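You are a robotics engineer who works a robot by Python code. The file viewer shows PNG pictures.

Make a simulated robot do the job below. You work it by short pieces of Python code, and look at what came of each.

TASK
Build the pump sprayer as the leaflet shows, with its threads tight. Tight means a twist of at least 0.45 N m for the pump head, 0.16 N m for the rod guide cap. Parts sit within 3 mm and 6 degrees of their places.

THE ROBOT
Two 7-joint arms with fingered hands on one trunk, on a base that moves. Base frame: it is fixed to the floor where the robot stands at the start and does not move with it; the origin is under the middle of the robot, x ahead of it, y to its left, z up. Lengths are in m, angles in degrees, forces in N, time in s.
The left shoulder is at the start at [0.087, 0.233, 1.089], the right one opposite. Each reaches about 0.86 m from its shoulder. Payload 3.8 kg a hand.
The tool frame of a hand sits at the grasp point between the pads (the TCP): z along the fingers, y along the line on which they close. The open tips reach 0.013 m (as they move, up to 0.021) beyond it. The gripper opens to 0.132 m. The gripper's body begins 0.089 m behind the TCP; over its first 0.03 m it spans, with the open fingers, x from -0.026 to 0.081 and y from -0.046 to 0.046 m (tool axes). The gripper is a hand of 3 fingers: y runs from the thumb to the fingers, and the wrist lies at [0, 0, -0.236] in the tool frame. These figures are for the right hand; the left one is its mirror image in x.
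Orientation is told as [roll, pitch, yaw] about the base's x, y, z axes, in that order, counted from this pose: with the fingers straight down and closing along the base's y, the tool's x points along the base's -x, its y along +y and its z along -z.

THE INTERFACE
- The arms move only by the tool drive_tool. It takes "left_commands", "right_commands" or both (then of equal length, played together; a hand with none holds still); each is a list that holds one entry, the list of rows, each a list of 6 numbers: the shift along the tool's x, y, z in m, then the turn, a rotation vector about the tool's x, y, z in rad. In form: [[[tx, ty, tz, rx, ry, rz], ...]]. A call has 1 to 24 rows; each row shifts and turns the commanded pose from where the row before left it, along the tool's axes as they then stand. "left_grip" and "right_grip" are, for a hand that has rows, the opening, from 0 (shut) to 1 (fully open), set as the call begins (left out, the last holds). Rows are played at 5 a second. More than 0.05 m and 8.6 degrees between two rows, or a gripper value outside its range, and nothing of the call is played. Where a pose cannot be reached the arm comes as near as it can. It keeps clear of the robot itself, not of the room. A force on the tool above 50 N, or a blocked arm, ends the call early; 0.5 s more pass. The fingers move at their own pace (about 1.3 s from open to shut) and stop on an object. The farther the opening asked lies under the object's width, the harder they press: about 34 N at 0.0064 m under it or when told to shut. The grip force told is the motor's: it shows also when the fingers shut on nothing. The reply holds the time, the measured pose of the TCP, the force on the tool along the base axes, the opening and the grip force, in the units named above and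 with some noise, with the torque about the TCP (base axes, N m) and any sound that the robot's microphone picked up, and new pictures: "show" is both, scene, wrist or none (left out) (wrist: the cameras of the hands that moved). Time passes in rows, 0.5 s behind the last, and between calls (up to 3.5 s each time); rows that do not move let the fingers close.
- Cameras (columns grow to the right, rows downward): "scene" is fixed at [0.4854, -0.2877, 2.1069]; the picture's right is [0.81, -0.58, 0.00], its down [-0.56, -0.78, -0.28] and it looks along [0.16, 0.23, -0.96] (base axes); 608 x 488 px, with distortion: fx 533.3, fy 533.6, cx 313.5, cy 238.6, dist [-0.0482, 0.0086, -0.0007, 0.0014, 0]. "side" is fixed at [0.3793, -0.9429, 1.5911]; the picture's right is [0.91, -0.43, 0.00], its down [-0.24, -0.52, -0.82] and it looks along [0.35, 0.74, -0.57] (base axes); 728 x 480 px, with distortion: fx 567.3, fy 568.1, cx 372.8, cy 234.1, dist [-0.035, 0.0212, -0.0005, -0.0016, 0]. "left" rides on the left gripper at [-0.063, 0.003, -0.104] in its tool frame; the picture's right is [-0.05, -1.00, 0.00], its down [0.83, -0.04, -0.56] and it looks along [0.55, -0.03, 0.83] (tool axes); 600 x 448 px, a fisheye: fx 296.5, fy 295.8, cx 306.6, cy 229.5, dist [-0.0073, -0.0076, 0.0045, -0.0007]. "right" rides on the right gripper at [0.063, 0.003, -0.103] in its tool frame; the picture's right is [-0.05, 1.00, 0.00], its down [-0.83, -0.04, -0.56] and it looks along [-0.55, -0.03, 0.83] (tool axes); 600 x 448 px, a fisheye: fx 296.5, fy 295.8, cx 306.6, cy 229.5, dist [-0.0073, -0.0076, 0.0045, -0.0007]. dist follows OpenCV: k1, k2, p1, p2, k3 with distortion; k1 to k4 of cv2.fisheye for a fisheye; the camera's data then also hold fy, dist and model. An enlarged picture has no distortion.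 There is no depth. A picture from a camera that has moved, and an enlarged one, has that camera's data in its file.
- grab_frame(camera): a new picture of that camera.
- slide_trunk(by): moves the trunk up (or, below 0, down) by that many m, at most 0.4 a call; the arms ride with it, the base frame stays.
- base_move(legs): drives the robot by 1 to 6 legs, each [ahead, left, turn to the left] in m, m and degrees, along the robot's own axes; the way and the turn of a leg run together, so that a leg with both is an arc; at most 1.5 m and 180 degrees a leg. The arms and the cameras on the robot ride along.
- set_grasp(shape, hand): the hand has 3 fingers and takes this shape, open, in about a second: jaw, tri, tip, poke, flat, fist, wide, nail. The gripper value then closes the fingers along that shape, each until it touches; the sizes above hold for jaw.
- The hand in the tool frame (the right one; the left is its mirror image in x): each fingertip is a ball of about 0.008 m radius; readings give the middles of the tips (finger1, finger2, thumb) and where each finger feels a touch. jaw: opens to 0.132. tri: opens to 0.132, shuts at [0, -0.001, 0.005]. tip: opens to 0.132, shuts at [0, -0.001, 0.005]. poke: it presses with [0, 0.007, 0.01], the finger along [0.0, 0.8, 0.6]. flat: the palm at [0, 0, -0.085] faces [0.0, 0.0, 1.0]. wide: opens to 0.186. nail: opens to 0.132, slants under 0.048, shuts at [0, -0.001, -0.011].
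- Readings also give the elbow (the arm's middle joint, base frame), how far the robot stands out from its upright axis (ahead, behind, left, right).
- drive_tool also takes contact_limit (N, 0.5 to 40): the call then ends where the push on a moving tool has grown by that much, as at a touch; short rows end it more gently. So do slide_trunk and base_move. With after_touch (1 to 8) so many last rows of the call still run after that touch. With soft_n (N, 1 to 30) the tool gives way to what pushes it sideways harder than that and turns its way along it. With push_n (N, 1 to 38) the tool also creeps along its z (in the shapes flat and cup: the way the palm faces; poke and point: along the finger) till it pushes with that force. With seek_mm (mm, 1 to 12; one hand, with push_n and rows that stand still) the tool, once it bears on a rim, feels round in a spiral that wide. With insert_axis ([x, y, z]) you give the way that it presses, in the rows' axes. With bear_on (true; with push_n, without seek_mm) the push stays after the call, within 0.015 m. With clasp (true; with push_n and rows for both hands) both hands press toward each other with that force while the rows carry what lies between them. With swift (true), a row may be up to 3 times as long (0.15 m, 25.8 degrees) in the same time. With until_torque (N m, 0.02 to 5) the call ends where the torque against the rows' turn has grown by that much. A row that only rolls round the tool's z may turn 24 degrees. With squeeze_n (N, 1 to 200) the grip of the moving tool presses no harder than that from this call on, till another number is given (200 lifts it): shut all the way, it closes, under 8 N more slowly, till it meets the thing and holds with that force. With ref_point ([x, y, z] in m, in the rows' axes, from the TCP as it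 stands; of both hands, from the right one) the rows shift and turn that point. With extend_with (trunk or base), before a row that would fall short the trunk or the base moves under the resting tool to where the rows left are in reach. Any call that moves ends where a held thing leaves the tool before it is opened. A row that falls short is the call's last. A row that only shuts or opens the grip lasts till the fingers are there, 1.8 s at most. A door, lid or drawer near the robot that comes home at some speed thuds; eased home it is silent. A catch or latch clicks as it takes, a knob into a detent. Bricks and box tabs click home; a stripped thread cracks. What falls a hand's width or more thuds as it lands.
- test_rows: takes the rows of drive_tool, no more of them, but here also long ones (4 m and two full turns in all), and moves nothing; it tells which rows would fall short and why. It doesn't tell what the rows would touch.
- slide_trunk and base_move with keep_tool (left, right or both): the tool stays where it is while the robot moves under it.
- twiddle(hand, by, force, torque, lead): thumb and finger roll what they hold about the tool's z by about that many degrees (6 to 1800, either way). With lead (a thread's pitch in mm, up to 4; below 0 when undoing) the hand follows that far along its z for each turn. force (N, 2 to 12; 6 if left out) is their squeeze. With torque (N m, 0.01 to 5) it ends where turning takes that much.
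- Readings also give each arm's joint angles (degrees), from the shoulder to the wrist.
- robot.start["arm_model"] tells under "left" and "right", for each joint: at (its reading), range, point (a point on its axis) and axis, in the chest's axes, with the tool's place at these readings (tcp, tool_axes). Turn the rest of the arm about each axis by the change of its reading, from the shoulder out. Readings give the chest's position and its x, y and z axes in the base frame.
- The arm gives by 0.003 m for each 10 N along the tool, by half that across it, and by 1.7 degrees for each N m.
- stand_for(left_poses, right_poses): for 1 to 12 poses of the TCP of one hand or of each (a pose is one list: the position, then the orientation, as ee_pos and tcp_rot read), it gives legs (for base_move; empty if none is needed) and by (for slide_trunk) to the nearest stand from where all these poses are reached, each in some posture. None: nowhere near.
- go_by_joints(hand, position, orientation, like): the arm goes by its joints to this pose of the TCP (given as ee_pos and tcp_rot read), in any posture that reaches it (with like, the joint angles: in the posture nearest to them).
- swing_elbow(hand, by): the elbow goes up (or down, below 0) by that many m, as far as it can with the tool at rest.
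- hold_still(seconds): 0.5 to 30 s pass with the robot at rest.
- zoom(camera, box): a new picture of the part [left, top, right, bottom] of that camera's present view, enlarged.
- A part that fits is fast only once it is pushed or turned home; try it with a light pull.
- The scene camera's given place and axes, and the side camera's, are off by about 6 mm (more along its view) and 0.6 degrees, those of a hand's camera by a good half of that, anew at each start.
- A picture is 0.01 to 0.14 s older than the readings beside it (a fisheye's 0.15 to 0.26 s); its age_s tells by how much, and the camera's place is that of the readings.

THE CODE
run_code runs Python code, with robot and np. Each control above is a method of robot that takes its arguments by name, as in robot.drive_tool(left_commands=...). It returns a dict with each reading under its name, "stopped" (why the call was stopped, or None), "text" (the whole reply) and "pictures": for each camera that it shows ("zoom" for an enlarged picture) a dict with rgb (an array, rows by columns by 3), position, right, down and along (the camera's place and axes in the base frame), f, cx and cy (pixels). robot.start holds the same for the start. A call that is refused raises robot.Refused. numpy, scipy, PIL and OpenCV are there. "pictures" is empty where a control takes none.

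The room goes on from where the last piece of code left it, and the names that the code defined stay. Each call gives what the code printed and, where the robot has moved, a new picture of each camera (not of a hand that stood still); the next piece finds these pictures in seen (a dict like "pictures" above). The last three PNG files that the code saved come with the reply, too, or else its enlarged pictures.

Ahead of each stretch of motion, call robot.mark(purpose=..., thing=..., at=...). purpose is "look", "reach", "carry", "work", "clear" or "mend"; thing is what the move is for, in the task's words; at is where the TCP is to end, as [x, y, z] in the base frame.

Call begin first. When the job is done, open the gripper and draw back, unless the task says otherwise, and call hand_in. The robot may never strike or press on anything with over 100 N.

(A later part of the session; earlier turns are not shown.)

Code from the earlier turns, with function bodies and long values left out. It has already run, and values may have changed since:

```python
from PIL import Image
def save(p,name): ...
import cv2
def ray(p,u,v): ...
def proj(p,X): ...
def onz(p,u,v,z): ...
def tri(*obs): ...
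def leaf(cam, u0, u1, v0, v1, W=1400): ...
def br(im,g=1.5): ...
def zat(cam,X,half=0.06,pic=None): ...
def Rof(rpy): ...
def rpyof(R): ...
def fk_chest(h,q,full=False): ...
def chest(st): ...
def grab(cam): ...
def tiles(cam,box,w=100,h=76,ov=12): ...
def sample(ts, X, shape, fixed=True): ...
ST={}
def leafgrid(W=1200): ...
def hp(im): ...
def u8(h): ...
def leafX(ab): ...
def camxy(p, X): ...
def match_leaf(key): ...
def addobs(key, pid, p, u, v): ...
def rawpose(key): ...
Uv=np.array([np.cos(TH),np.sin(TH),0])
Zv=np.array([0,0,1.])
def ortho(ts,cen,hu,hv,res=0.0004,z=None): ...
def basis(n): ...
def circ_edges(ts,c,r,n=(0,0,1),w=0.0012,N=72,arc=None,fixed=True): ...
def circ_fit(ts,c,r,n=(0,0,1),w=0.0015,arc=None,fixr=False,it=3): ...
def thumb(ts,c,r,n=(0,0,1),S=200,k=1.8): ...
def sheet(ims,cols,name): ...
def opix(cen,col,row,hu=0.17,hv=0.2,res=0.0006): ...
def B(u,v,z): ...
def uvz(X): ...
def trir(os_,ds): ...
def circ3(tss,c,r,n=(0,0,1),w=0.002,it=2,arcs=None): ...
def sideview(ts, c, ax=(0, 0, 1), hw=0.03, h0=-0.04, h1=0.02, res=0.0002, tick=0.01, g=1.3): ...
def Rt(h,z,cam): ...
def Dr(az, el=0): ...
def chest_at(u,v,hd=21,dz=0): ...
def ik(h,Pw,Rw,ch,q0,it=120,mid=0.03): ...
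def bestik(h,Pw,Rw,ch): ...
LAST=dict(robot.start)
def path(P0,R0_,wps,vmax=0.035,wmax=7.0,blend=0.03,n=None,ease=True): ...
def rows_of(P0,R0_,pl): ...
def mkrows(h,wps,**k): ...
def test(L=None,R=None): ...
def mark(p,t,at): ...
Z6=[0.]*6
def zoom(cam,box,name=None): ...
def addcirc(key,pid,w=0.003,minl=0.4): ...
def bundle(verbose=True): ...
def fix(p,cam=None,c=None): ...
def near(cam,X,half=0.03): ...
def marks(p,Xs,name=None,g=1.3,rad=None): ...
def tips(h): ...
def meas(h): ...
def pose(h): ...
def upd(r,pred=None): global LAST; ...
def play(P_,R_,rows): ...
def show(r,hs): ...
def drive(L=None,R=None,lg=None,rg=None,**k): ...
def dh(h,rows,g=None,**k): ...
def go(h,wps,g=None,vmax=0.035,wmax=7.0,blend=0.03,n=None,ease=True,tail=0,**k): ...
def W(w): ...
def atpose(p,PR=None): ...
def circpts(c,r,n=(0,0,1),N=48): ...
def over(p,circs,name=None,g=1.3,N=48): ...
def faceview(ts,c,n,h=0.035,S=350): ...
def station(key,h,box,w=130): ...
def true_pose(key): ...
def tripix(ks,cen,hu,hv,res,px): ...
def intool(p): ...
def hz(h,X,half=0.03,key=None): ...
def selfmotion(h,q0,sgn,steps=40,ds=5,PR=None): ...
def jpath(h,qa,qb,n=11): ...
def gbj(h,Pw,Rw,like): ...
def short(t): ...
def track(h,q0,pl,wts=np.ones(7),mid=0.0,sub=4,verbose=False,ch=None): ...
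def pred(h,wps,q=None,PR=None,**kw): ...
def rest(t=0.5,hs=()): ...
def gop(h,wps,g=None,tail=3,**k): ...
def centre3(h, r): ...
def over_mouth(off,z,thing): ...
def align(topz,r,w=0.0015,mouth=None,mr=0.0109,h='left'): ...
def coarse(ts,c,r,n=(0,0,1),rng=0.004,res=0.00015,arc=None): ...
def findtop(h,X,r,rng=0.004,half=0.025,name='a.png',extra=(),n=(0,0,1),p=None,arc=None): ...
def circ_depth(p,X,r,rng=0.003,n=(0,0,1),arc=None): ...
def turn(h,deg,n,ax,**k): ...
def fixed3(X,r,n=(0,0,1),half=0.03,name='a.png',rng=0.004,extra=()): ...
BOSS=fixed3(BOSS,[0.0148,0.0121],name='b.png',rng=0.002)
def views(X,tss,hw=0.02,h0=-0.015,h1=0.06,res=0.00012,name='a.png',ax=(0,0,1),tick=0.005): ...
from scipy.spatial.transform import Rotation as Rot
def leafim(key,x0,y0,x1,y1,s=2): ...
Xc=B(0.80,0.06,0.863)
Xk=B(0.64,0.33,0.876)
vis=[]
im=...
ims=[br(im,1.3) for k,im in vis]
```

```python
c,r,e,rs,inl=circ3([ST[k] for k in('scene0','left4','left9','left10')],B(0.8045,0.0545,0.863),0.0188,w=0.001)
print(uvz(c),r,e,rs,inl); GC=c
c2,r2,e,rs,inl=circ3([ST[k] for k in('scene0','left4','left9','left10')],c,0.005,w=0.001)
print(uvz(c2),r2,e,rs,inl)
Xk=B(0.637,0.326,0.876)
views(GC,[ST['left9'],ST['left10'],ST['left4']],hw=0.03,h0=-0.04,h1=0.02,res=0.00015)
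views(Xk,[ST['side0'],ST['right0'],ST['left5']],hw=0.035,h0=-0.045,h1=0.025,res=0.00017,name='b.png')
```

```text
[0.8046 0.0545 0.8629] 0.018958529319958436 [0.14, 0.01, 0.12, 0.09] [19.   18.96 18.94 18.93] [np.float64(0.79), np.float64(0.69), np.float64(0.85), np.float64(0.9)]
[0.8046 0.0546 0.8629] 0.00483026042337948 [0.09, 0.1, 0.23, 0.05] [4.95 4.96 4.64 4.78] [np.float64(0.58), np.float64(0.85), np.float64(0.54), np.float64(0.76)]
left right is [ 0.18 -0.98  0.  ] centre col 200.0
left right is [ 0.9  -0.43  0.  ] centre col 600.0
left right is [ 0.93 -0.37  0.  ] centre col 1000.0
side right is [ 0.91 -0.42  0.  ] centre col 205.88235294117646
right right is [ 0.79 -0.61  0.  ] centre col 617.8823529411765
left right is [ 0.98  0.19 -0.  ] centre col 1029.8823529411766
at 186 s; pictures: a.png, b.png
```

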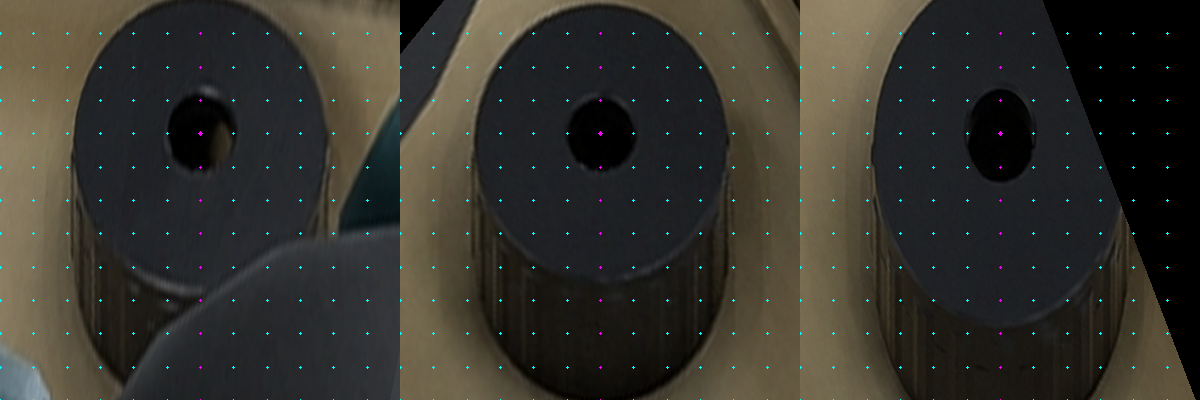

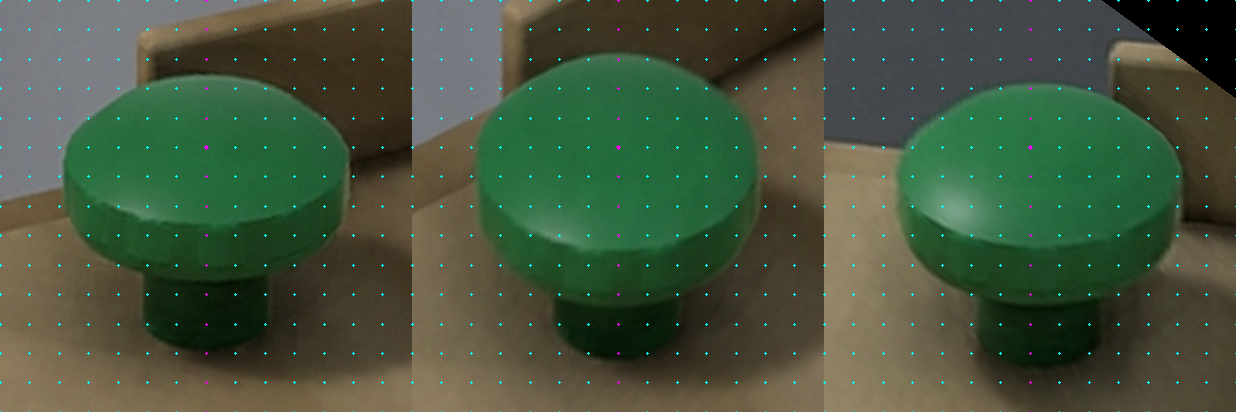

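```python
P_,R_=pose('left')
p=near('scene',P_-0.03*R_[:,2],0.09)
def toolview(ts,P_,R_,x,y0=-0.08,y1=0.08,z0=-0.12,z1=0.03,res=0.0002):
    a,b=np.meshgrid(np.arange(y0,y1,res),np.arange(z0,z1,res))
    im=br(sample(ts,P_+x*R_[:,0]+a.reshape(-1,1)*R_[:,1]+b.reshape(-1,1)*R_[:,2],a.shape),1.3).copy()
    for y in np.arange(y0,y1,0.01):
        for z in np.arange(z0,z1,0.01):
            cv2.circle(im,(int(round((y-y0)/res)),int(round((z-z0)/res))),2,(255,0,255) if abs(y)<1e-6 or abs(z)<1e-6 else (255,255,0),-1)
    return im
Image.fromarray(np.hstack([toolview([p],P_,R_,0),toolview([p],P_,R_,-0.012)])).save('a.png')
print(LAST['left_fingertips'])
```

```text
[[-0.0122, 0.0333, 0.0048], [0.0116, 0.034, 0.0055], [-0.0005, -0.0338, 0.0036]]
at 186 s; pictures: a.png
```

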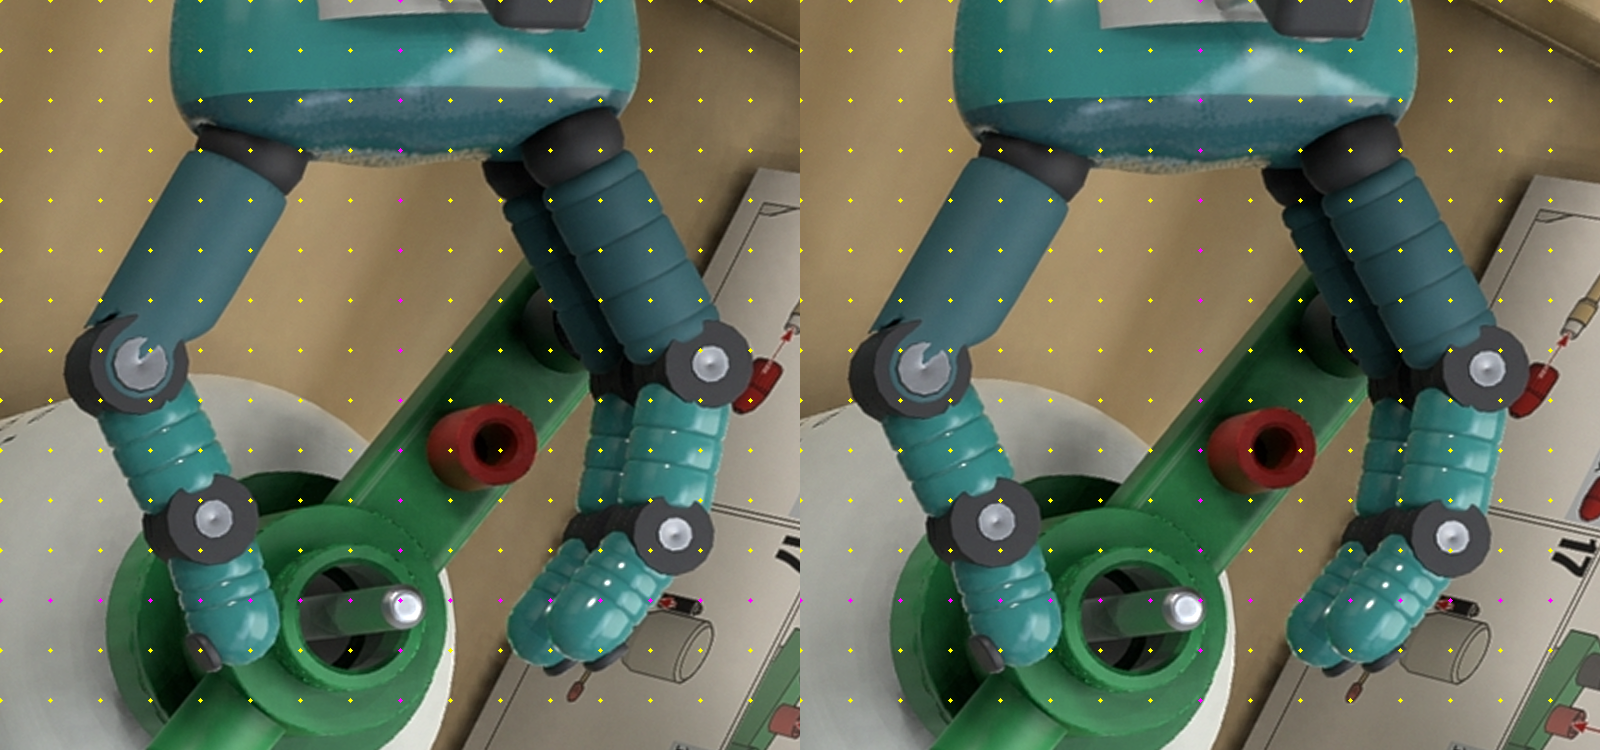

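```python
ims=[]
for k in('scene0','left9','left10','left5'):
    im=br(ortho(ST[k],B(0.83,0.055,0.839),0.05,0.04,0.00025),1.4).copy()
    for u in np.arange(0.79,0.88,0.01):
        y=int((0.88-u)/0.00025); cv2.line(im,(0,y),(12,y),(255,255,0),1); cv2.putText(im,'%.2f'%u,(14,y+4),0,0.4,(255,255,0))
    ims.append(im)
Image.fromarray(np.hstack(ims)).save('a.png')
P_,R_=pose('left')
Rg=Rt('left',-Zv,Dr(180))
Pg=GC+0.001*Zv
for mid,cam in (((0.60,-0.10,1.13),180),):
    Rm=Rt('left',Dr(-50,-35),Dr(-120,50))
    q=pred('left',[(P_-0.05*R_[:,2]+0.01*Zv,R_),(B(0.66,-0.02,1.03),Rt('left',Dr(-40,-60),Dr(-120))),(B(0.77,0.055,0.95),Rt('left',Dr(0,-80),Dr(180))),(Pg,Rg)])
for cam in (180,90,0,-90):
    print(cam)
    pred('left',[(B(0.76,0.03,1.0),Rg),(B(0.64,-0.1,1.12),Rt('left',-Zv,Dr(180+(cam-180)*0.5))),(BOSS+0.01*Zv,Rt('left',-Zv,Dr(cam)))],q=q,PR=(Pg,Rg))
```

```text
[  75.   71.  -31.  137. -133.   25.  -47.] 0.0 [0.44 0.27 1.02]
    [  89.   96.  -43.  130.  -59.   27. -124.] 0.0 [0.37 0.31 1.13]
    [  96.   92.  -41.  121.  -67.   61. -141.] 0.0 [0.39 0.3  1.14]
    [ 102.   86.  -46.  114.  -79.   82. -163.] 0.0 [0.42 0.28 1.13]
    [ 105.   76.  -55.  126.  -99.   90. -157.] 0.1046 [0.47 0.25 1.12]
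    [ 100.   63.  -55.  128. -102.  104. -150.] 0.2111 [0.51 0.21 1.08]
    [  99.   62.  -55.  128. -103.  105. -147.] 0.2253 [0.51 0.2  1.07]
180
    [  96.   65.  -53.  119. -104.   99. -166.] 0.1614 [0.5  0.22 1.06]
    [  96.   66.  -52.  131. -105.  101. -153.] 0.1886 [0.5  0.22 1.07]
    [  99.   71.  -47.  131.  -94.   96. -161.] 0.1596 [0.48 0.24 1.09]
    [ 138.   65.  -74.  122.  -73.   91. -161.] 0.1207 [0.49 0.17 1.23]
    [ 146.   58.  -79.  118.  -69.   86. -160.] 0.1025 [0.49 0.13 1.26]
    [ 131.   41.  -59.  102.  -74.  104. -163.] 0.0712 [0.55 0.06 1.19]
    [ 131.   41.  -59.  102.  -74.  104. -163.] 0.0712 [0.55 0.06 1.19]
90
    [  96.   65.  -53.  119. -104.   99. -166.] 0.1614 [0.5  0.22 1.06]
    [  96.   66.  -52.  131. -105.  101. -153.] 0.1887 [0.5  0.22 1.07]
    [  99.   70.  -45.  135.  -93.   96. -167.] 0.1758 [0.48 0.24 1.09]
    [ 100.   70.  -44.  144.  -99.   90. -154.] 0.1716 [0.49 0.23 1.09]
    [ 102.   69.  -43.  144. -106.   87. -145.] 0.1248 [0.49 0.23 1.1 ]
    [ 103.   60.  -46.  144. -113.   89. -140.] 0.1121 [0.52 0.19 1.08]
    [ 106.   27.  -40.  144.  -87.  106. -137.] 0.2715 [0.57 0.02 1.04]
    [ 106.   27.  -40.  144.  -87.  106. -137.] 0.2715 [0.57 0.02 1.04]
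0
    [  96.   65.  -53.  119. -104.   99. -166.] 0.1613 [0.5  0.22 1.06]
    [  98.   60.  -51.  144. -101.  109. -144.] 0.2417 [0.52 0.19 1.06]
    [ 124.   57.  -54.  144.  -81.   96. -156.] 0.2347 [0.53 0.15 1.17]
    [ 123.   56.  -48.  144.  -87.   80. -142.] 0.2247 [0.53 0.15 1.17]
    [ 125.   55.  -39.  144.  -89.   69. -139.] 0.2396 [0.53 0.14 1.18]
    [ 157.  -19. -141.  132. -143.   83. -163.] 0.3007 [ 0.42 -0.25  1.17]
    [ 157.  -19. -141.  132. -143.   83. -163.] 0.3007 [ 0.42 -0.25  1.17]
-90
    [  96.   65.  -53.  119. -104.   99. -166.] 0.1613 [0.5  0.22 1.06]
    [  99.   60.  -50.  144. -101.  107. -140.] 0.2336 [0.52 0.19 1.06]
    [ 104.   59.  -47.  144. -109.  102. -131.] 0.1654 [0.52 0.19 1.09]
    [  11.  143.   40.   93. -151.  -93. -161.] 0.2543 [0.33 0.2  1.31]
    [  34.  132.   62.  118. -141.  -97. -148.] 0.5251 [0.26 0.25 1.29]
    [ -32.  128.  144.  118. -137.  -94. -147.] 0.6445 [0.35 0.27 1.23]
    [ -62.  126.  146.  123. -134.  -91. -143.] 0.5712 [0.37 0.28 1.18]
at 186 s; pictures: a.png
```

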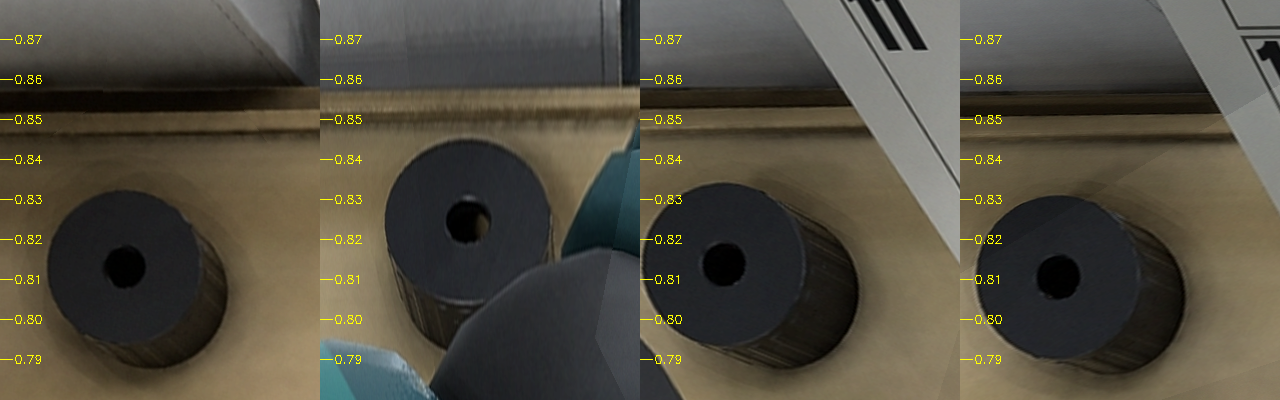

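```python
P_,R_=pose('left')
Rg=Rt('left',-Zv,Dr(175))
def Rv(h,cam,tilt=0,az=0):
    # hand pointing down, leaning so the fingers point toward az by tilt degrees
    Q=Rot.from_rotvec(np.radians(tilt)*np.cross(-Zv,Dr(az))).as_matrix()
    return Q@Rt(h,-Zv,Dr(cam))
print(np.degrees(Rot.from_matrix(Rv('left',-62,90,-62)@R_.T).magnitude()))
wp=[(P_-0.05*R_[:,2]+0.005*Zv,R_),(B(0.64,-0.08,1.07),Rv('left',-10,50,-55)),(B(0.68,0.02,0.99),Rv('left',80,20,-30)),(B(0.77,0.055,0.93),Rv('left',175,5,0)),(Pg,Rg)]
q=pred('left',wp)
for cam in (180,210,240,270):
    print(cam)
    q2=pred('left',[(B(0.78,0.05,0.95),Rg),(B(0.66,-0.08,1.11),Rv('left',175+(cam-175)*0.5)),(BOSS+0.06*Zv,Rv('left',cam)),(BOSS+0.01*Zv,Rv('left',cam))],q=q,PR=(Pg,Rg))
```

```text
1.5400111970588846
    [  74.   71.  -31.  137. -134.   25.  -47.] 0.0 [0.44 0.27 1.02]
    [ 81.  92. -25. 133. -83.  47. -39.] 0.0 [0.38 0.31 1.11]
    [ 92.  91. -35. 126. -84.  70.   7.] 0.0 [0.39 0.3  1.13]
    [100.  84. -48. 112. -84.  88.  49.] 0.0 [0.43 0.28 1.12]
    [107.  75. -60.  97. -89.  93.  96.] 0.0 [0.47 0.24 1.12]
    [108.  58. -71.  63. -88.  92. 114.] 0.0 [0.53 0.17 1.09]
    [108.  58. -71.  63. -88.  92. 114.] 0.0 [0.53 0.17 1.09]
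180
    [109.  59. -72.  65. -87.  93. 115.] 0.0 [0.53 0.18 1.1 ]
    [118.  64. -71.  73. -82. 101. 122.] 0.0 [0.52 0.19 1.14]
    [126.  64. -71.  82. -75. 106. 135.] 0.0 [0.51 0.18 1.18]
    [136.  61. -71.  85. -67. 110. 147.] 0.0 [0.51 0.15 1.22]
    [143.  49. -74.  79. -63. 108. 156.] 0.0 [0.52 0.08 1.25]
    [144.  40. -78.  77. -62. 103. 161.] 0.0 [0.52 0.03 1.25]
    [143.  41. -79.  79. -62. 100. 162.] 0.0 [0.53 0.04 1.25]
210
    [109.  59. -72.  65. -87.  93. 115.] 0.0 [0.53 0.18 1.1 ]
    [118.  64. -71.  73. -82. 101. 123.] 0.0 [0.52 0.19 1.14]
    [126.  64. -71.  82. -75. 106. 143.] 0.0 [0.51 0.18 1.18]
    [137.  61. -72.  85. -67. 109. 161.] 0.0 [0.5  0.15 1.23]
    [ 158.   49. -100.   79.  -48.   96.  171.] 0.0 [0.48 0.07 1.31]
    [ 164.   34. -119.   67.  -32.   89.  167.] 0.02 [ 0.47 -0.01  1.32]
    [ 166.   34. -124.   72.  -29.   84.  167.] 0.0164 [ 0.46 -0.01  1.33]
240
    [109.  59. -72.  65. -87.  93. 115.] 0.0 [0.53 0.18 1.1 ]
    [118.  64. -71.  73. -82. 101. 126.] 0.0 [0.51 0.19 1.15]
    [127.  64. -72.  82. -74. 106. 152.] 0.0 [0.51 0.18 1.19]
    [153.  61. -99.  85. -55.  98. 170.] 0.0 [0.47 0.14 1.28]
    [ 158.   32. -121.   44.  -32.  106.  166.] 0.0607 [ 0.49 -0.02  1.29]
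    [ 159.   22. -133.   35.  -20.  106.  161.] 0.0805 [ 0.49 -0.07  1.28]
    [ 161.   23. -139.   47.  -12.   96.  166.] 0.0664 [ 0.48 -0.06  1.29]
270
    [109.  59. -72.  65. -87.  93. 115.] 0.0 [0.53 0.18 1.1 ]
    [118.  64. -71.  73. -82. 101. 128.] 0.0 [0.51 0.19 1.15]
    [128.  64. -72.  82. -74. 106. 161.] 0.0 [0.51 0.18 1.19]
    [ 164.   54. -123.   74.  -39.   92.  167.] 0.0242 [0.46 0.1  1.32]
    [ 164.   33. -141.   47.  -18.  102.  164.] 0.0676 [ 0.48 -0.01  1.31]
    [ 150.   27. -126.   20.  -33.  115.  152.] 0.1485 [ 0.52 -0.03  1.25]
    [ 146.   23. -136.   20.  -20.  112.  158.] 0.1511 [ 0.53 -0.05  1.22]
    [ 146.   23. -136.   20.  -20.  112.  158.] 0.1511 [ 0.53 -0.05  1.22]
at 186 s; pictures: none, as the robot has not moved
```

```python
P_,R_=pose('left')
Rg=Rv('left',178)
Pg=GC+0.0012*Zv-0.002*Rg[:,1]
mark('reach','rod guide cap',Pg)
wp=[(P_-0.04*R_[:,2]+0.02*Zv,R_),(B(0.62,-0.09,1.10),Rv('left',-35,62,-58)),(B(0.66,0.0,1.02),Rv('left',30,28,-35))]
r=gop('left',wp,W(0.056),tail=0,vmax=0.04,wmax=8)
wp=[(B(0.73,0.04,0.95),Rv('left',110,10,-20)),(Pg+0.04*Zv-0.008*Uv,Rg)]
rows=mkrows('left',wp,vmax=0.04,wmax=8); print(len(rows))
r=gop('left',wp,tail=3,vmax=0.04,wmax=8)
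c=findtop('left',GC,0.019,half=0.035)
```

```text
left t 189.9 uvz [0.6599 0.0002 1.0207] rot [-25.8, -11.8, 53.6] F [0.2 0.9 0. ] M [0.04 0.02 0.04] w 0.0551 g 0.0 q [100.0, 90.2, -43.7, 120.4, -80.6, 80.1, -0.8]
  | right_touch: [[0.0105, 0.0587, 0.0035], [-0.0125, 0.0592, 0.0042], [0.0002, -0.0615, 0.0018]]
20
left t 194.6 uvz [0.7976 0.0565 0.9044] rot [0.0, 0.1, -160.8] F [-0.3  0.3  0.3] M [0.01 0.03 0.  ] w 0.0551 g 0.0 q [106.4, 58.6, -60.9, 64.6, -92.8, 99.7, 117.9]
  | left_mean force: [0.47, 0.12, 0.07]
  | right_mean force: [0.08, 0.42, -0.08]
  | right_touch: [[0.0103, 0.0594, 0.0038], [-0.0114, 0.0588, 0.0054], [0.0003, -0.0607, 0.002]]
fit [0.8058 0.0538 0.8629] r 19.20 inl 0.88 shift [ 1.2 -0.7  0. ] tool [0.0082 0.0024 0.0415]
at 195 s; pictures: scene, left, side, a.png
```

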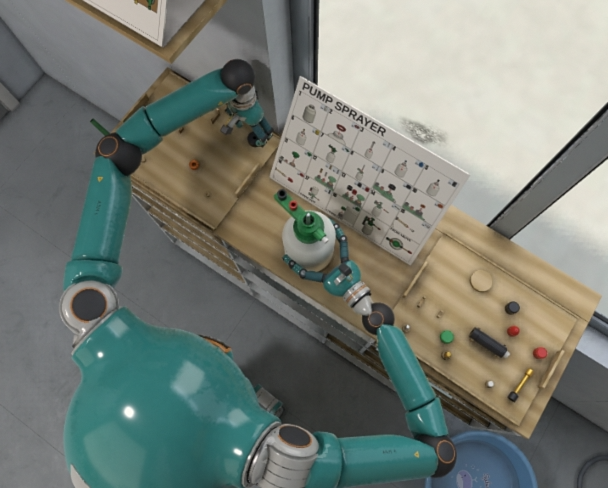

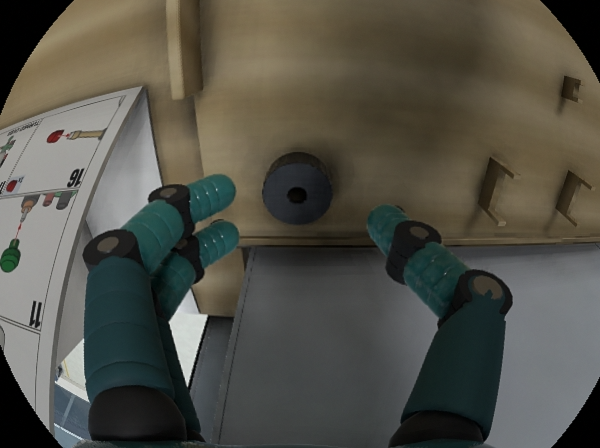

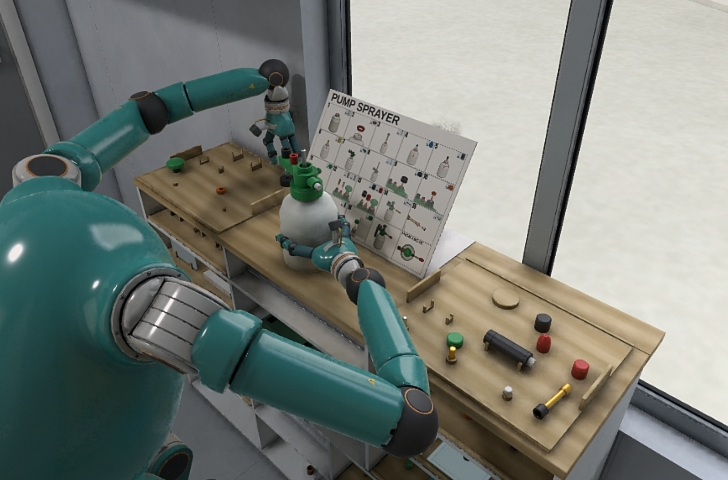

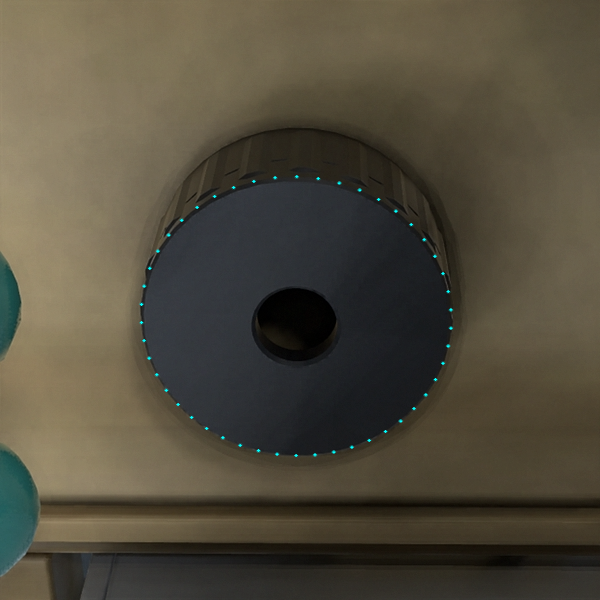

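```python
P_,R_=pose('left')
Pg=P_+R_@np.array([0.0077,0.0024-0.0018,0.0392])
r=go('left',[(Pg-0.012*R_[:,2],R_,0.012),(Pg,R_,0.006)],blend=0.004,contact_limit=5)
r=dh('left',[Z6],0,squeeze_n=15)
print(LAST['left_fingertips'],centre3('left',0.019))
rest(0.5)
P_,R_=pose('left')
p=hz('left',P_,0.035)
c,inl=circ_depth(p,P_+R_@np.array([0,0.002,0.0015]),0.019,rng=0.003); print(R_.T@(c-P_),inl)
c2=findtop('left',P_+R_@np.array([0,0.002,0.0015]),0.0058,p=p,extra=[(0,0.019)])
```

```text
left t 196.8 uvz [0.8051 0.0558 0.8644] rot [0.0, 0.1, -160.9] F [-0.4 -0.  -0.1] M [-0.02 -0.02  0.02] w 0.0551 g 0.0 q [103.2, 56.8, -61.8, 63.0, -94.3, 95.7, 116.9]
  | right_touch: [[0.011, 0.0596, 0.0041], [-0.0122, 0.0593, 0.0044], [0.0002, -0.061, 0.0017]]
left t 198.5 uvz [0.8049 0.0559 0.8641] rot [0.0, 0.1, -160.9] F [-0.9 -0.4  0. ] M [-0.01 -0.03 -0.02] w 0.0295 g 14.8 q [103.2, 56.8, -61.8, 63.0, -94.3, 95.7, 116.9]
  | left_mean force: [-0.08, -0.09, -0.11]
  | left_touch: [[-0.0089, 0.0183, 0.005], [0.0093, 0.0167, 0.0054], [0.0, -0.0166, 0.0045]]
  | right_mean force: [-0.04, 0.2, 0.12]
  | right_touch: [[0.0109, 0.0587, 0.0036], [-0.0123, 0.0596, 0.0056], [-0.0004, -0.0613, 0.0019]]
[[-0.012, 0.0227, 0.0054], [0.012, 0.0218, 0.0055], [-0.0008, -0.0227, 0.004]] [-0.0008  0.0015  0.0239]
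  | left_mean force: [0.24, 0.15, 0.14]
  | left_touch: [[-0.0073, 0.0178, 0.0046], [0.0094, 0.0162, 0.0052], [0.0003, -0.0171, 0.0045]]
  | right_mean force: [-0.08, 0.03, -0.28]
  | right_touch: [[0.0107, 0.0594, 0.0034], [-0.0117, 0.0591, 0.0049], [-0.0005, -0.0615, 0.0022]]
[0.0007 0.0007 0.0003] 0.6944444444444444
fit [0.8056 0.0551 0.8626] r 5.57 inl 0.67 shift [0.8 1.1 0. ] tool [0.0007 0.0008 0.0015]
at 199 s; pictures: scene, left, side, a.png
```

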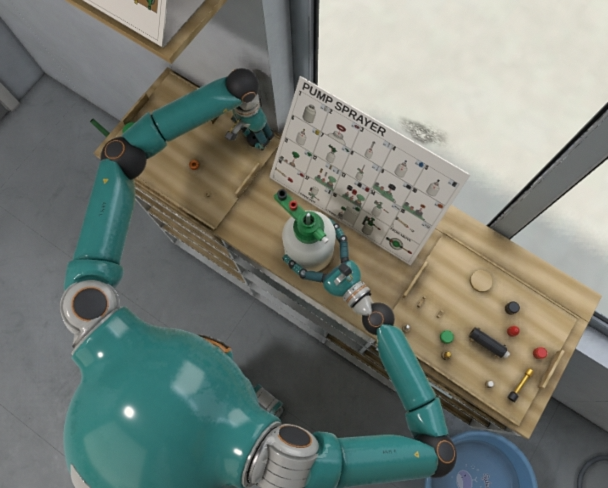

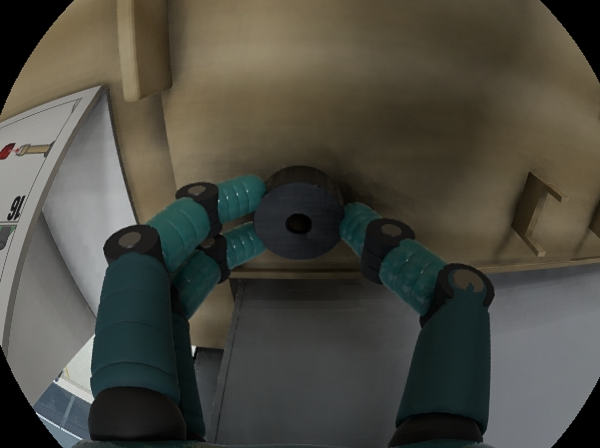

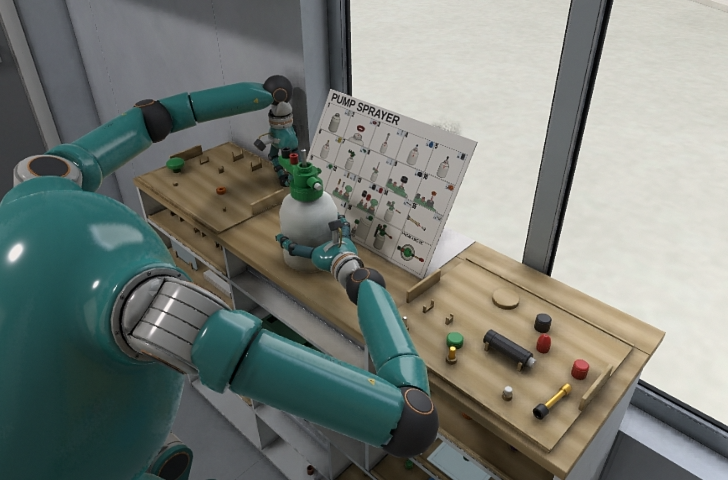

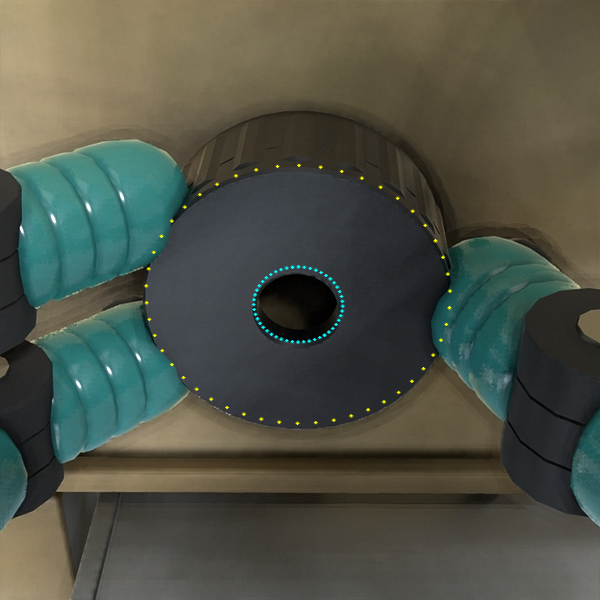

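```python
b=fixed3(BOSS,[0.015,0.0121],half=0.03,name='b.png')
RT=fixed3(BOSS+0.0328*Zv,[0.0031],half=0.015,rng=0.002,name='c.png')
AX=np.array([0.0003,0.001,0.001])
P_,R_=pose('left')
Rb=Rv('left',178)
Pt=RT+0.026*Zv-Rb@np.array([AX[0],AX[1],0])
wp=[(P_+0.03*Zv-0.003*Uv,R_,0.02),(B(0.76,0.03,0.97),R_),(B(0.68,-0.06,1.09),Rb),(B(0.655,-0.13,1.128),Rb),(Pt,Rb)]
pred('left',wp)
mark('carry','rod guide cap',BOSS+0.016*Zv)
r=gop('left',wp)
```

```text
fixed [ 0.6411 -0.2291  1.0667] [0.05, 0.05] [(np.float64(15.06), np.float64(0.74)), (np.float64(14.69), np.float64(0.76))]
fixed [ 0.6398 -0.229   1.1006] [0.03, 0.03] [(np.float64(3.04), np.float64(0.6)), (np.float64(3.19), np.float64(0.86))]
    [104.  57. -63.  63. -93.  96. 117.] 0.0 [0.53 0.17 1.08]
    [111.  62. -63.  72. -88. 102. 124.] 0.0 [0.52 0.19 1.12]
    [120.  63. -64.  81. -80. 108. 136.] 0.0 [0.52 0.18 1.16]
    [131.  60. -65.  84. -72. 112. 146.] 0.0 [0.51 0.15 1.2 ]
    [140.  50. -69.  79. -66. 112. 155.] 0.0 [0.52 0.09 1.24]
    [145.  39. -73.  72. -63. 108. 159.] 0.0 [0.52 0.03 1.26]
    [145.  39. -73.  72. -63. 108. 159.] 0.0 [0.52 0.03 1.26]
left t 202.9 uvz [ 0.6396 -0.2278  1.1272] rot [0.2, -0.2, -161.0] F [ 0.3 -0.2 -1. ] M [-0.    0.05  0.02] w 0.0292 g 15.2 q [150.4, 39.7, -82.5, 70.9, -57.0, 104.1, 155.5]
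  | left_mean force: [-0.01, 0.15, 0.0]
  | left_touch: [[-0.007, 0.0179, 0.0052], [0.0088, 0.0166, 0.0049], [0.0003, -0.0171, 0.0041]]
  | right_mean force: [1.06, 0.0, -0.25]
  | right_touch: [[0.0113, 0.0592, 0.0033], [-0.0114, 0.0586, 0.0055], [-0.0001, -0.0609, 0.0021]]
at 203 s; pictures: scene, left, side, b.png, c.png
```

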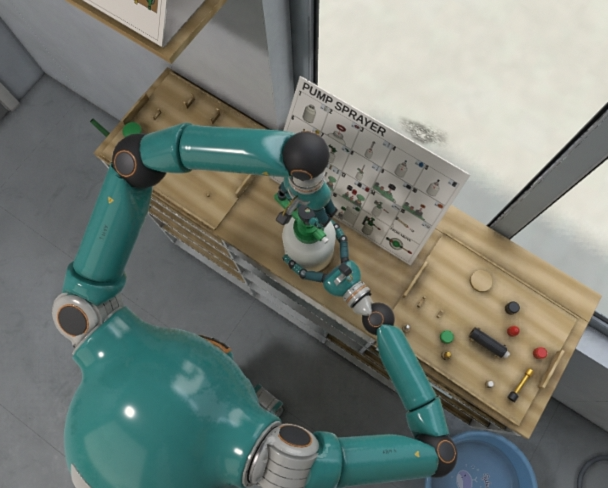

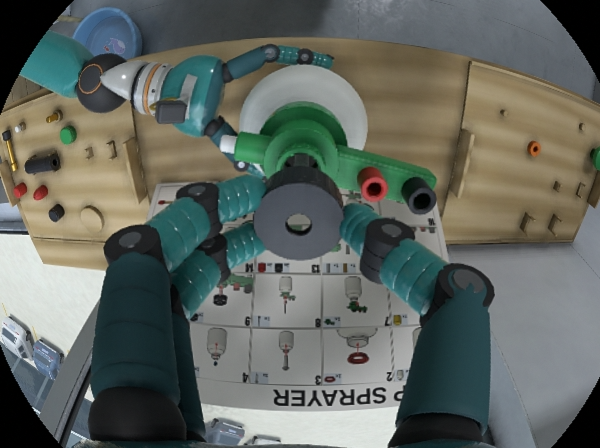

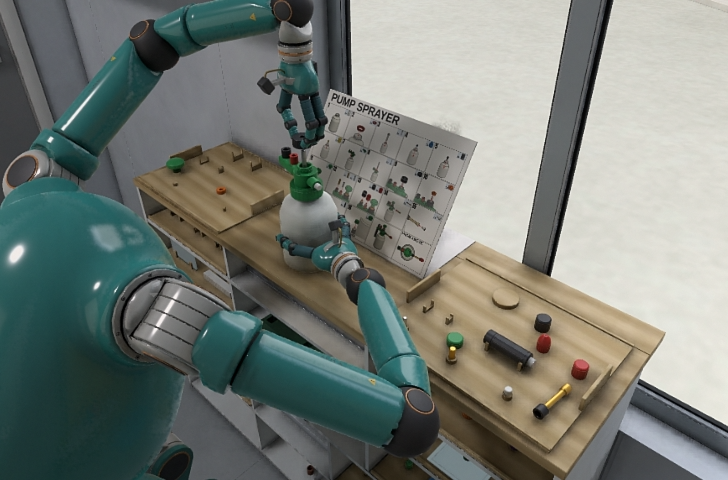

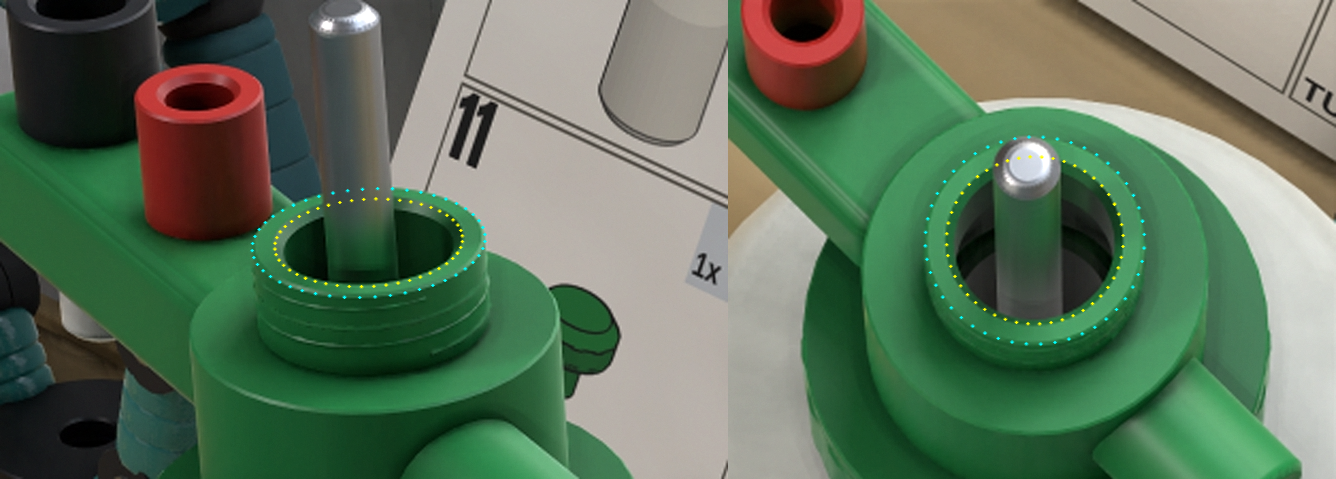

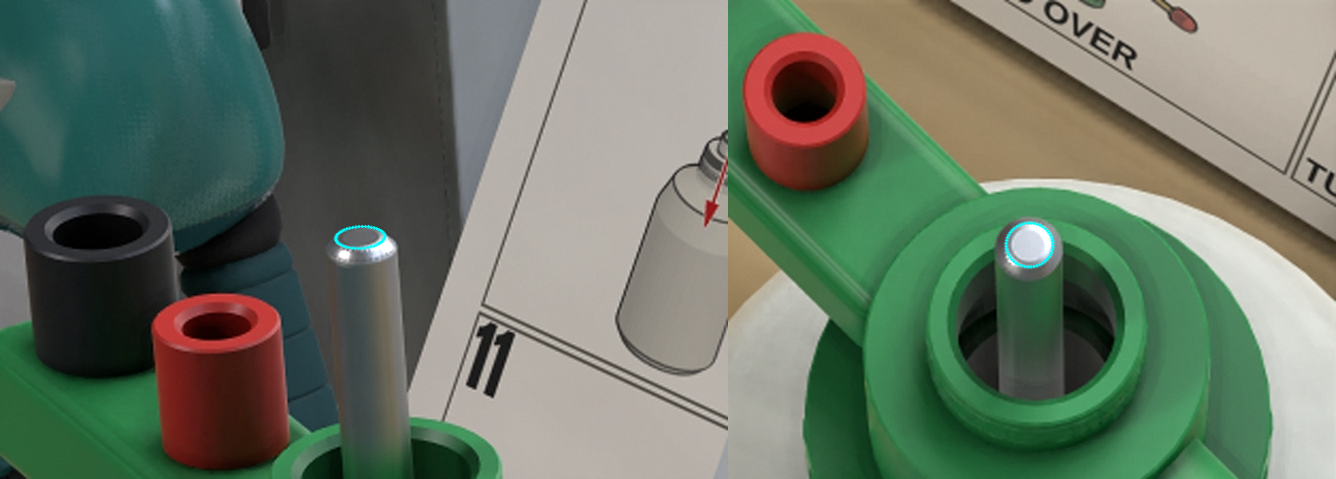

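```python
P_,R_=pose('left')
ps=near('side',RT,0.05); pl=hz('left',RT,0.05)
views(RT,[[ps],[pl]],hw=0.03,h0=-0.05,h1=0.045,res=0.00012)
c,inl=circ_depth(pl,P_+R_@AX,0.019,rng=0.002); print('cap in hand cam',uvz(c),R_.T@(c-P_),inl)
for nm,X,r_ in(('red',BOSS+0.046*Dr(83)+0.002*Zv,0.0082),('blk',BOSS+0.0803*Dr(83)+0.002*Zv,0.0097)):
    p=hz('left',X,0.02); c=findtop('left',X,r_,p=p,name=None)
    c=fixed3(X,r_,half=0.02,name=None)
```

```text
side right is [ 0.78 -0.62  0.  ] centre col 249.99999999999997
left right is [-0.04 -1.    0.  ] centre col 750.0
cap in hand cam [ 0.6411 -0.2288  1.1263] [0.0015 0.0009 0.0009] 0.8472222222222222
fit [ 0.6438 -0.1878  1.0693] r 8.12 inl 0.60 shift [-2.1 -4.3  0. ] tool [ 0.0029 -0.0402  0.0578]
fixed [ 0.6447 -0.1866  1.0714] [2.9, 2.9] [(np.float64(8.2), np.float64(0.67)), (np.float64(8.31), np.float64(0.42))]
fit [ 0.6541 -0.1536  1.0693] r 10.03 inl 0.54 shift [ 4.  -4.2  0. ] tool [ 0.012  -0.0747  0.0577]
fixed [ 0.6505 -0.1545  1.0712] [1.61, 1.61] [(np.float64(9.64), np.float64(0.35)), (np.float64(9.68), np.float64(0.43))]
at 203 s; pictures: a.png
```

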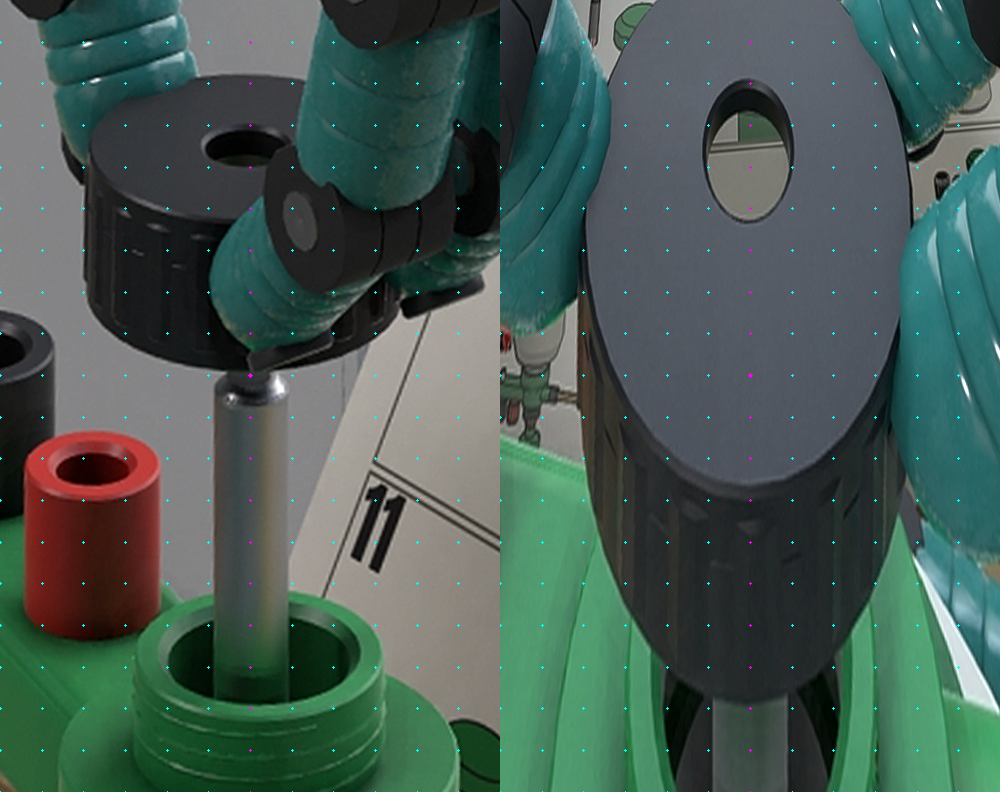

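```python
P_,R_=pose('left')
d=0.0016*Uv
P1=P_.copy(); P1[2]=1.096; P1+=0.0005*Uv
P2=P_+d; P2[2]=1.088
P3=P_+d; P3[2]=1.076
r=go('left',[(P1,R_,0.005),(P2,R_,0.004),(P3,R_,0.002)],blend=0.001,contact_limit=3)
rest(0.5,['left'])
ps=near('side',BOSS+0.01*Zv,0.04); pl=hz('left',BOSS,0.05)
views(BOSS,[[ps],[pl]],hw=0.03,h0=-0.05,h1=0.045,res=0.00012)
```

```text
STOPPED: stopped in row 15 (left hand): the force on the tool changed by as much as was asked; the commanded pose now lies on the row's line, as far along as the tool got
left t 206.5 uvz [ 0.6407 -0.2271  1.0809] rot [0.3, -0.2, -161.0] F [ 0.6 -1.   0.8] M [-0.04  0.    0.02] w 0.0292 g 15.4 q [146.5, 41.5, -83.5, 78.5, -59.0, 98.4, 158.3]
  | left_touch: [[-0.008, 0.0185, 0.0046], [0.0092, 0.0168, 0.0062], [0.0005, -0.017, 0.0039]]
  | right_touch: [[0.0115, 0.0592, 0.003], [-0.0118, 0.059, 0.0047], [-0.0006, -0.0612, 0.0026]]
  | stopped in row 15 (left hand): the force on the tool changed by as much as was asked; the commanded pose now lies on the row's line, as far along as the tool got
left t 207.0 uvz [ 0.6407 -0.2271  1.0809] rot [0.3, -0.2, -161.0] F [ 0.5 -1.9  0.4] M [-0.08 -0.03  0.05] w 0.0292 g 15.2 q [146.5, 41.5, -83.5, 78.5, -59.0, 98.4, 158.3]
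  | left_mean force: [0.84, -0.89, 0.54]
  | left_touch: [[-0.0087, 0.0175, 0.0052], [0.0093, 0.0171, 0.0055], [0.0003, -0.0166, 0.0043]]
  | right_mean force: [-0.4, 0.51, -0.05]
  | right_touch: [[0.0108, 0.0587, 0.0038], [-0.0118, 0.0589, 0.0047], [-0.0006, -0.0606, 0.0026]]
side right is [ 0.78 -0.62  0.  ] centre col 249.99999999999997
left right is [-0.06 -1.    0.  ] centre col 750.0
at 207 s; pictures: scene, left, side, a.png
```

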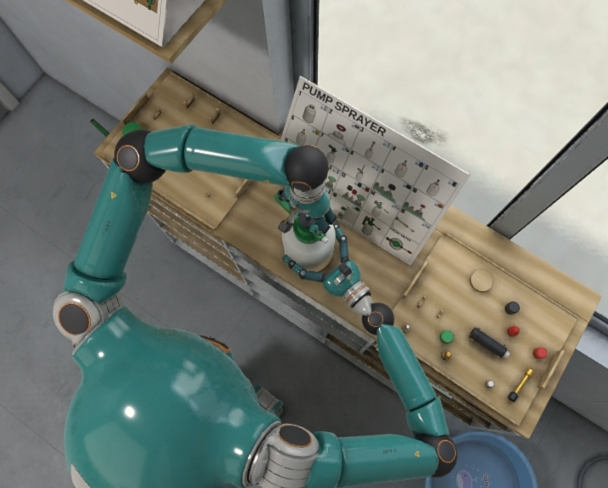

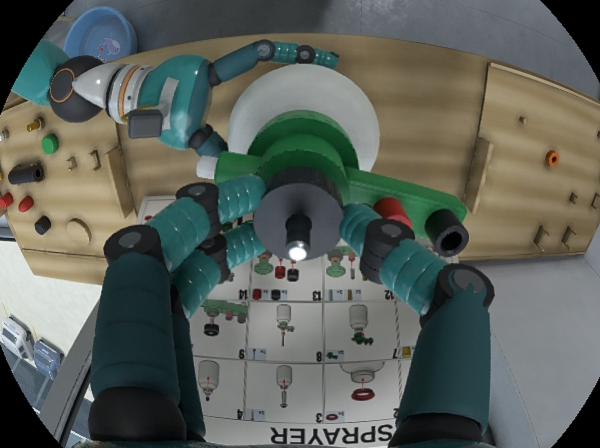

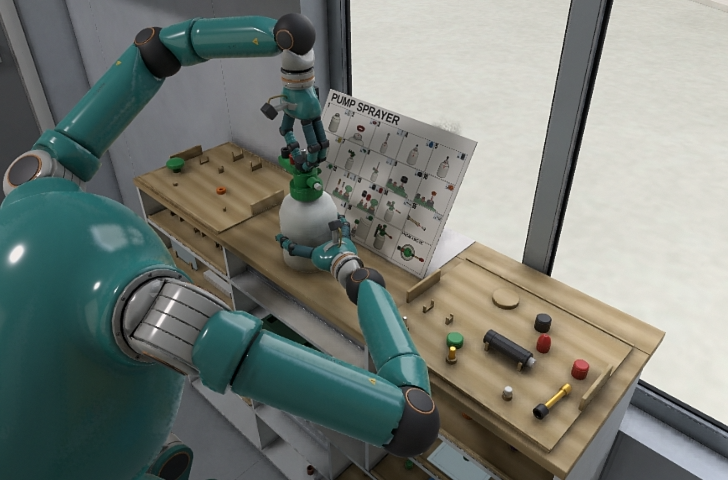

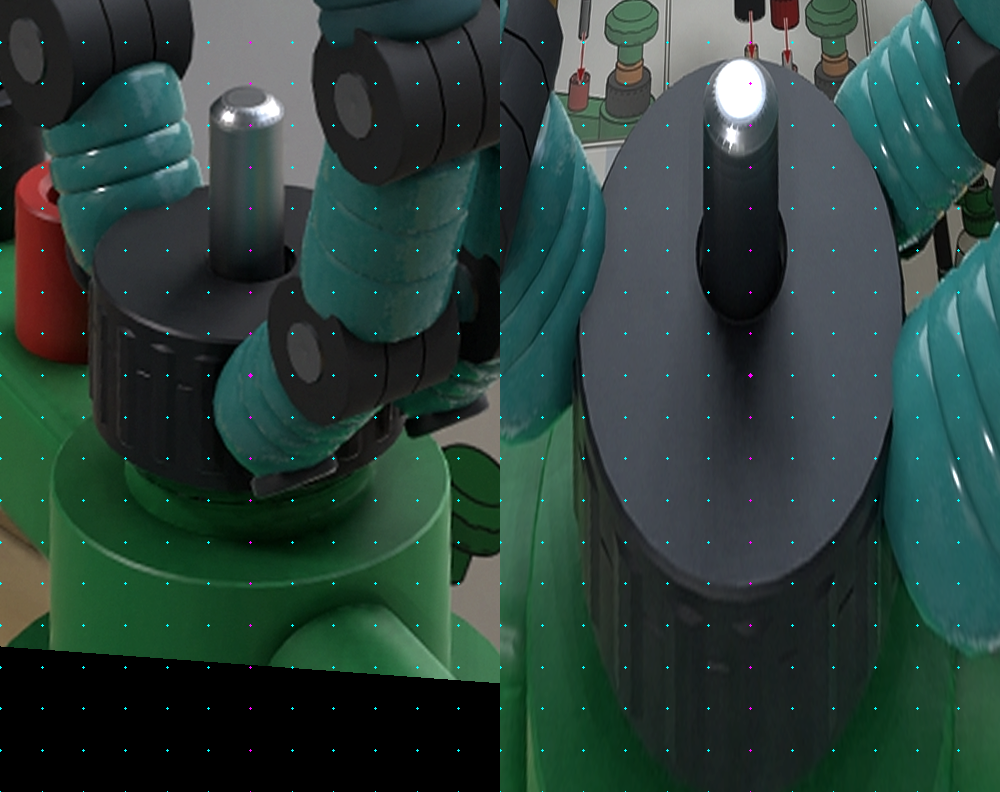

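```python
mark('work','rod guide cap',BOSS+0.008*Zv)
ax=[0.0005,0.001,0]
try:
    r=turn('left',318,20,ax,push_n=3,until_torque=0.15)
except robot.Refused as e:
    print('refused',e)
    r=turn('left',160,20,ax,push_n=3,until_torque=0.15)
ps=near('side',BOSS+0.01*Zv,0.04); pl=hz('left',BOSS,0.05)
views(BOSS,[[ps],[pl]],hw=0.045,h0=-0.03,h1=0.045,res=0.00015)
```

```text
left t 211.4 uvz [ 0.6411 -0.2284  1.0783] rot [0.2, 0.0, -119.2] F [-1.  -0.9  3.2] M [ 0.   -0.04  0.01] w 0.0292 g 15.1 q [129.3, 34.9, -53.7, 78.8, -79.0, 116.3, -152.2]
  | left_touch: [[-0.0081, 0.0181, 0.0051], [0.009, 0.0169, 0.0043], [-0.0001, -0.0175, 0.0039]]
  | right_touch: [[0.0113, 0.0594, 0.0035], [-0.0121, 0.0589, 0.0052], [0.0001, -0.0607, 0.0014]]
side right is [ 0.78 -0.62  0.  ] centre col 300.0
left right is [ 0.65 -0.76  0.  ] centre col 900.0
at 211 s; pictures: scene, left, side, a.png
```

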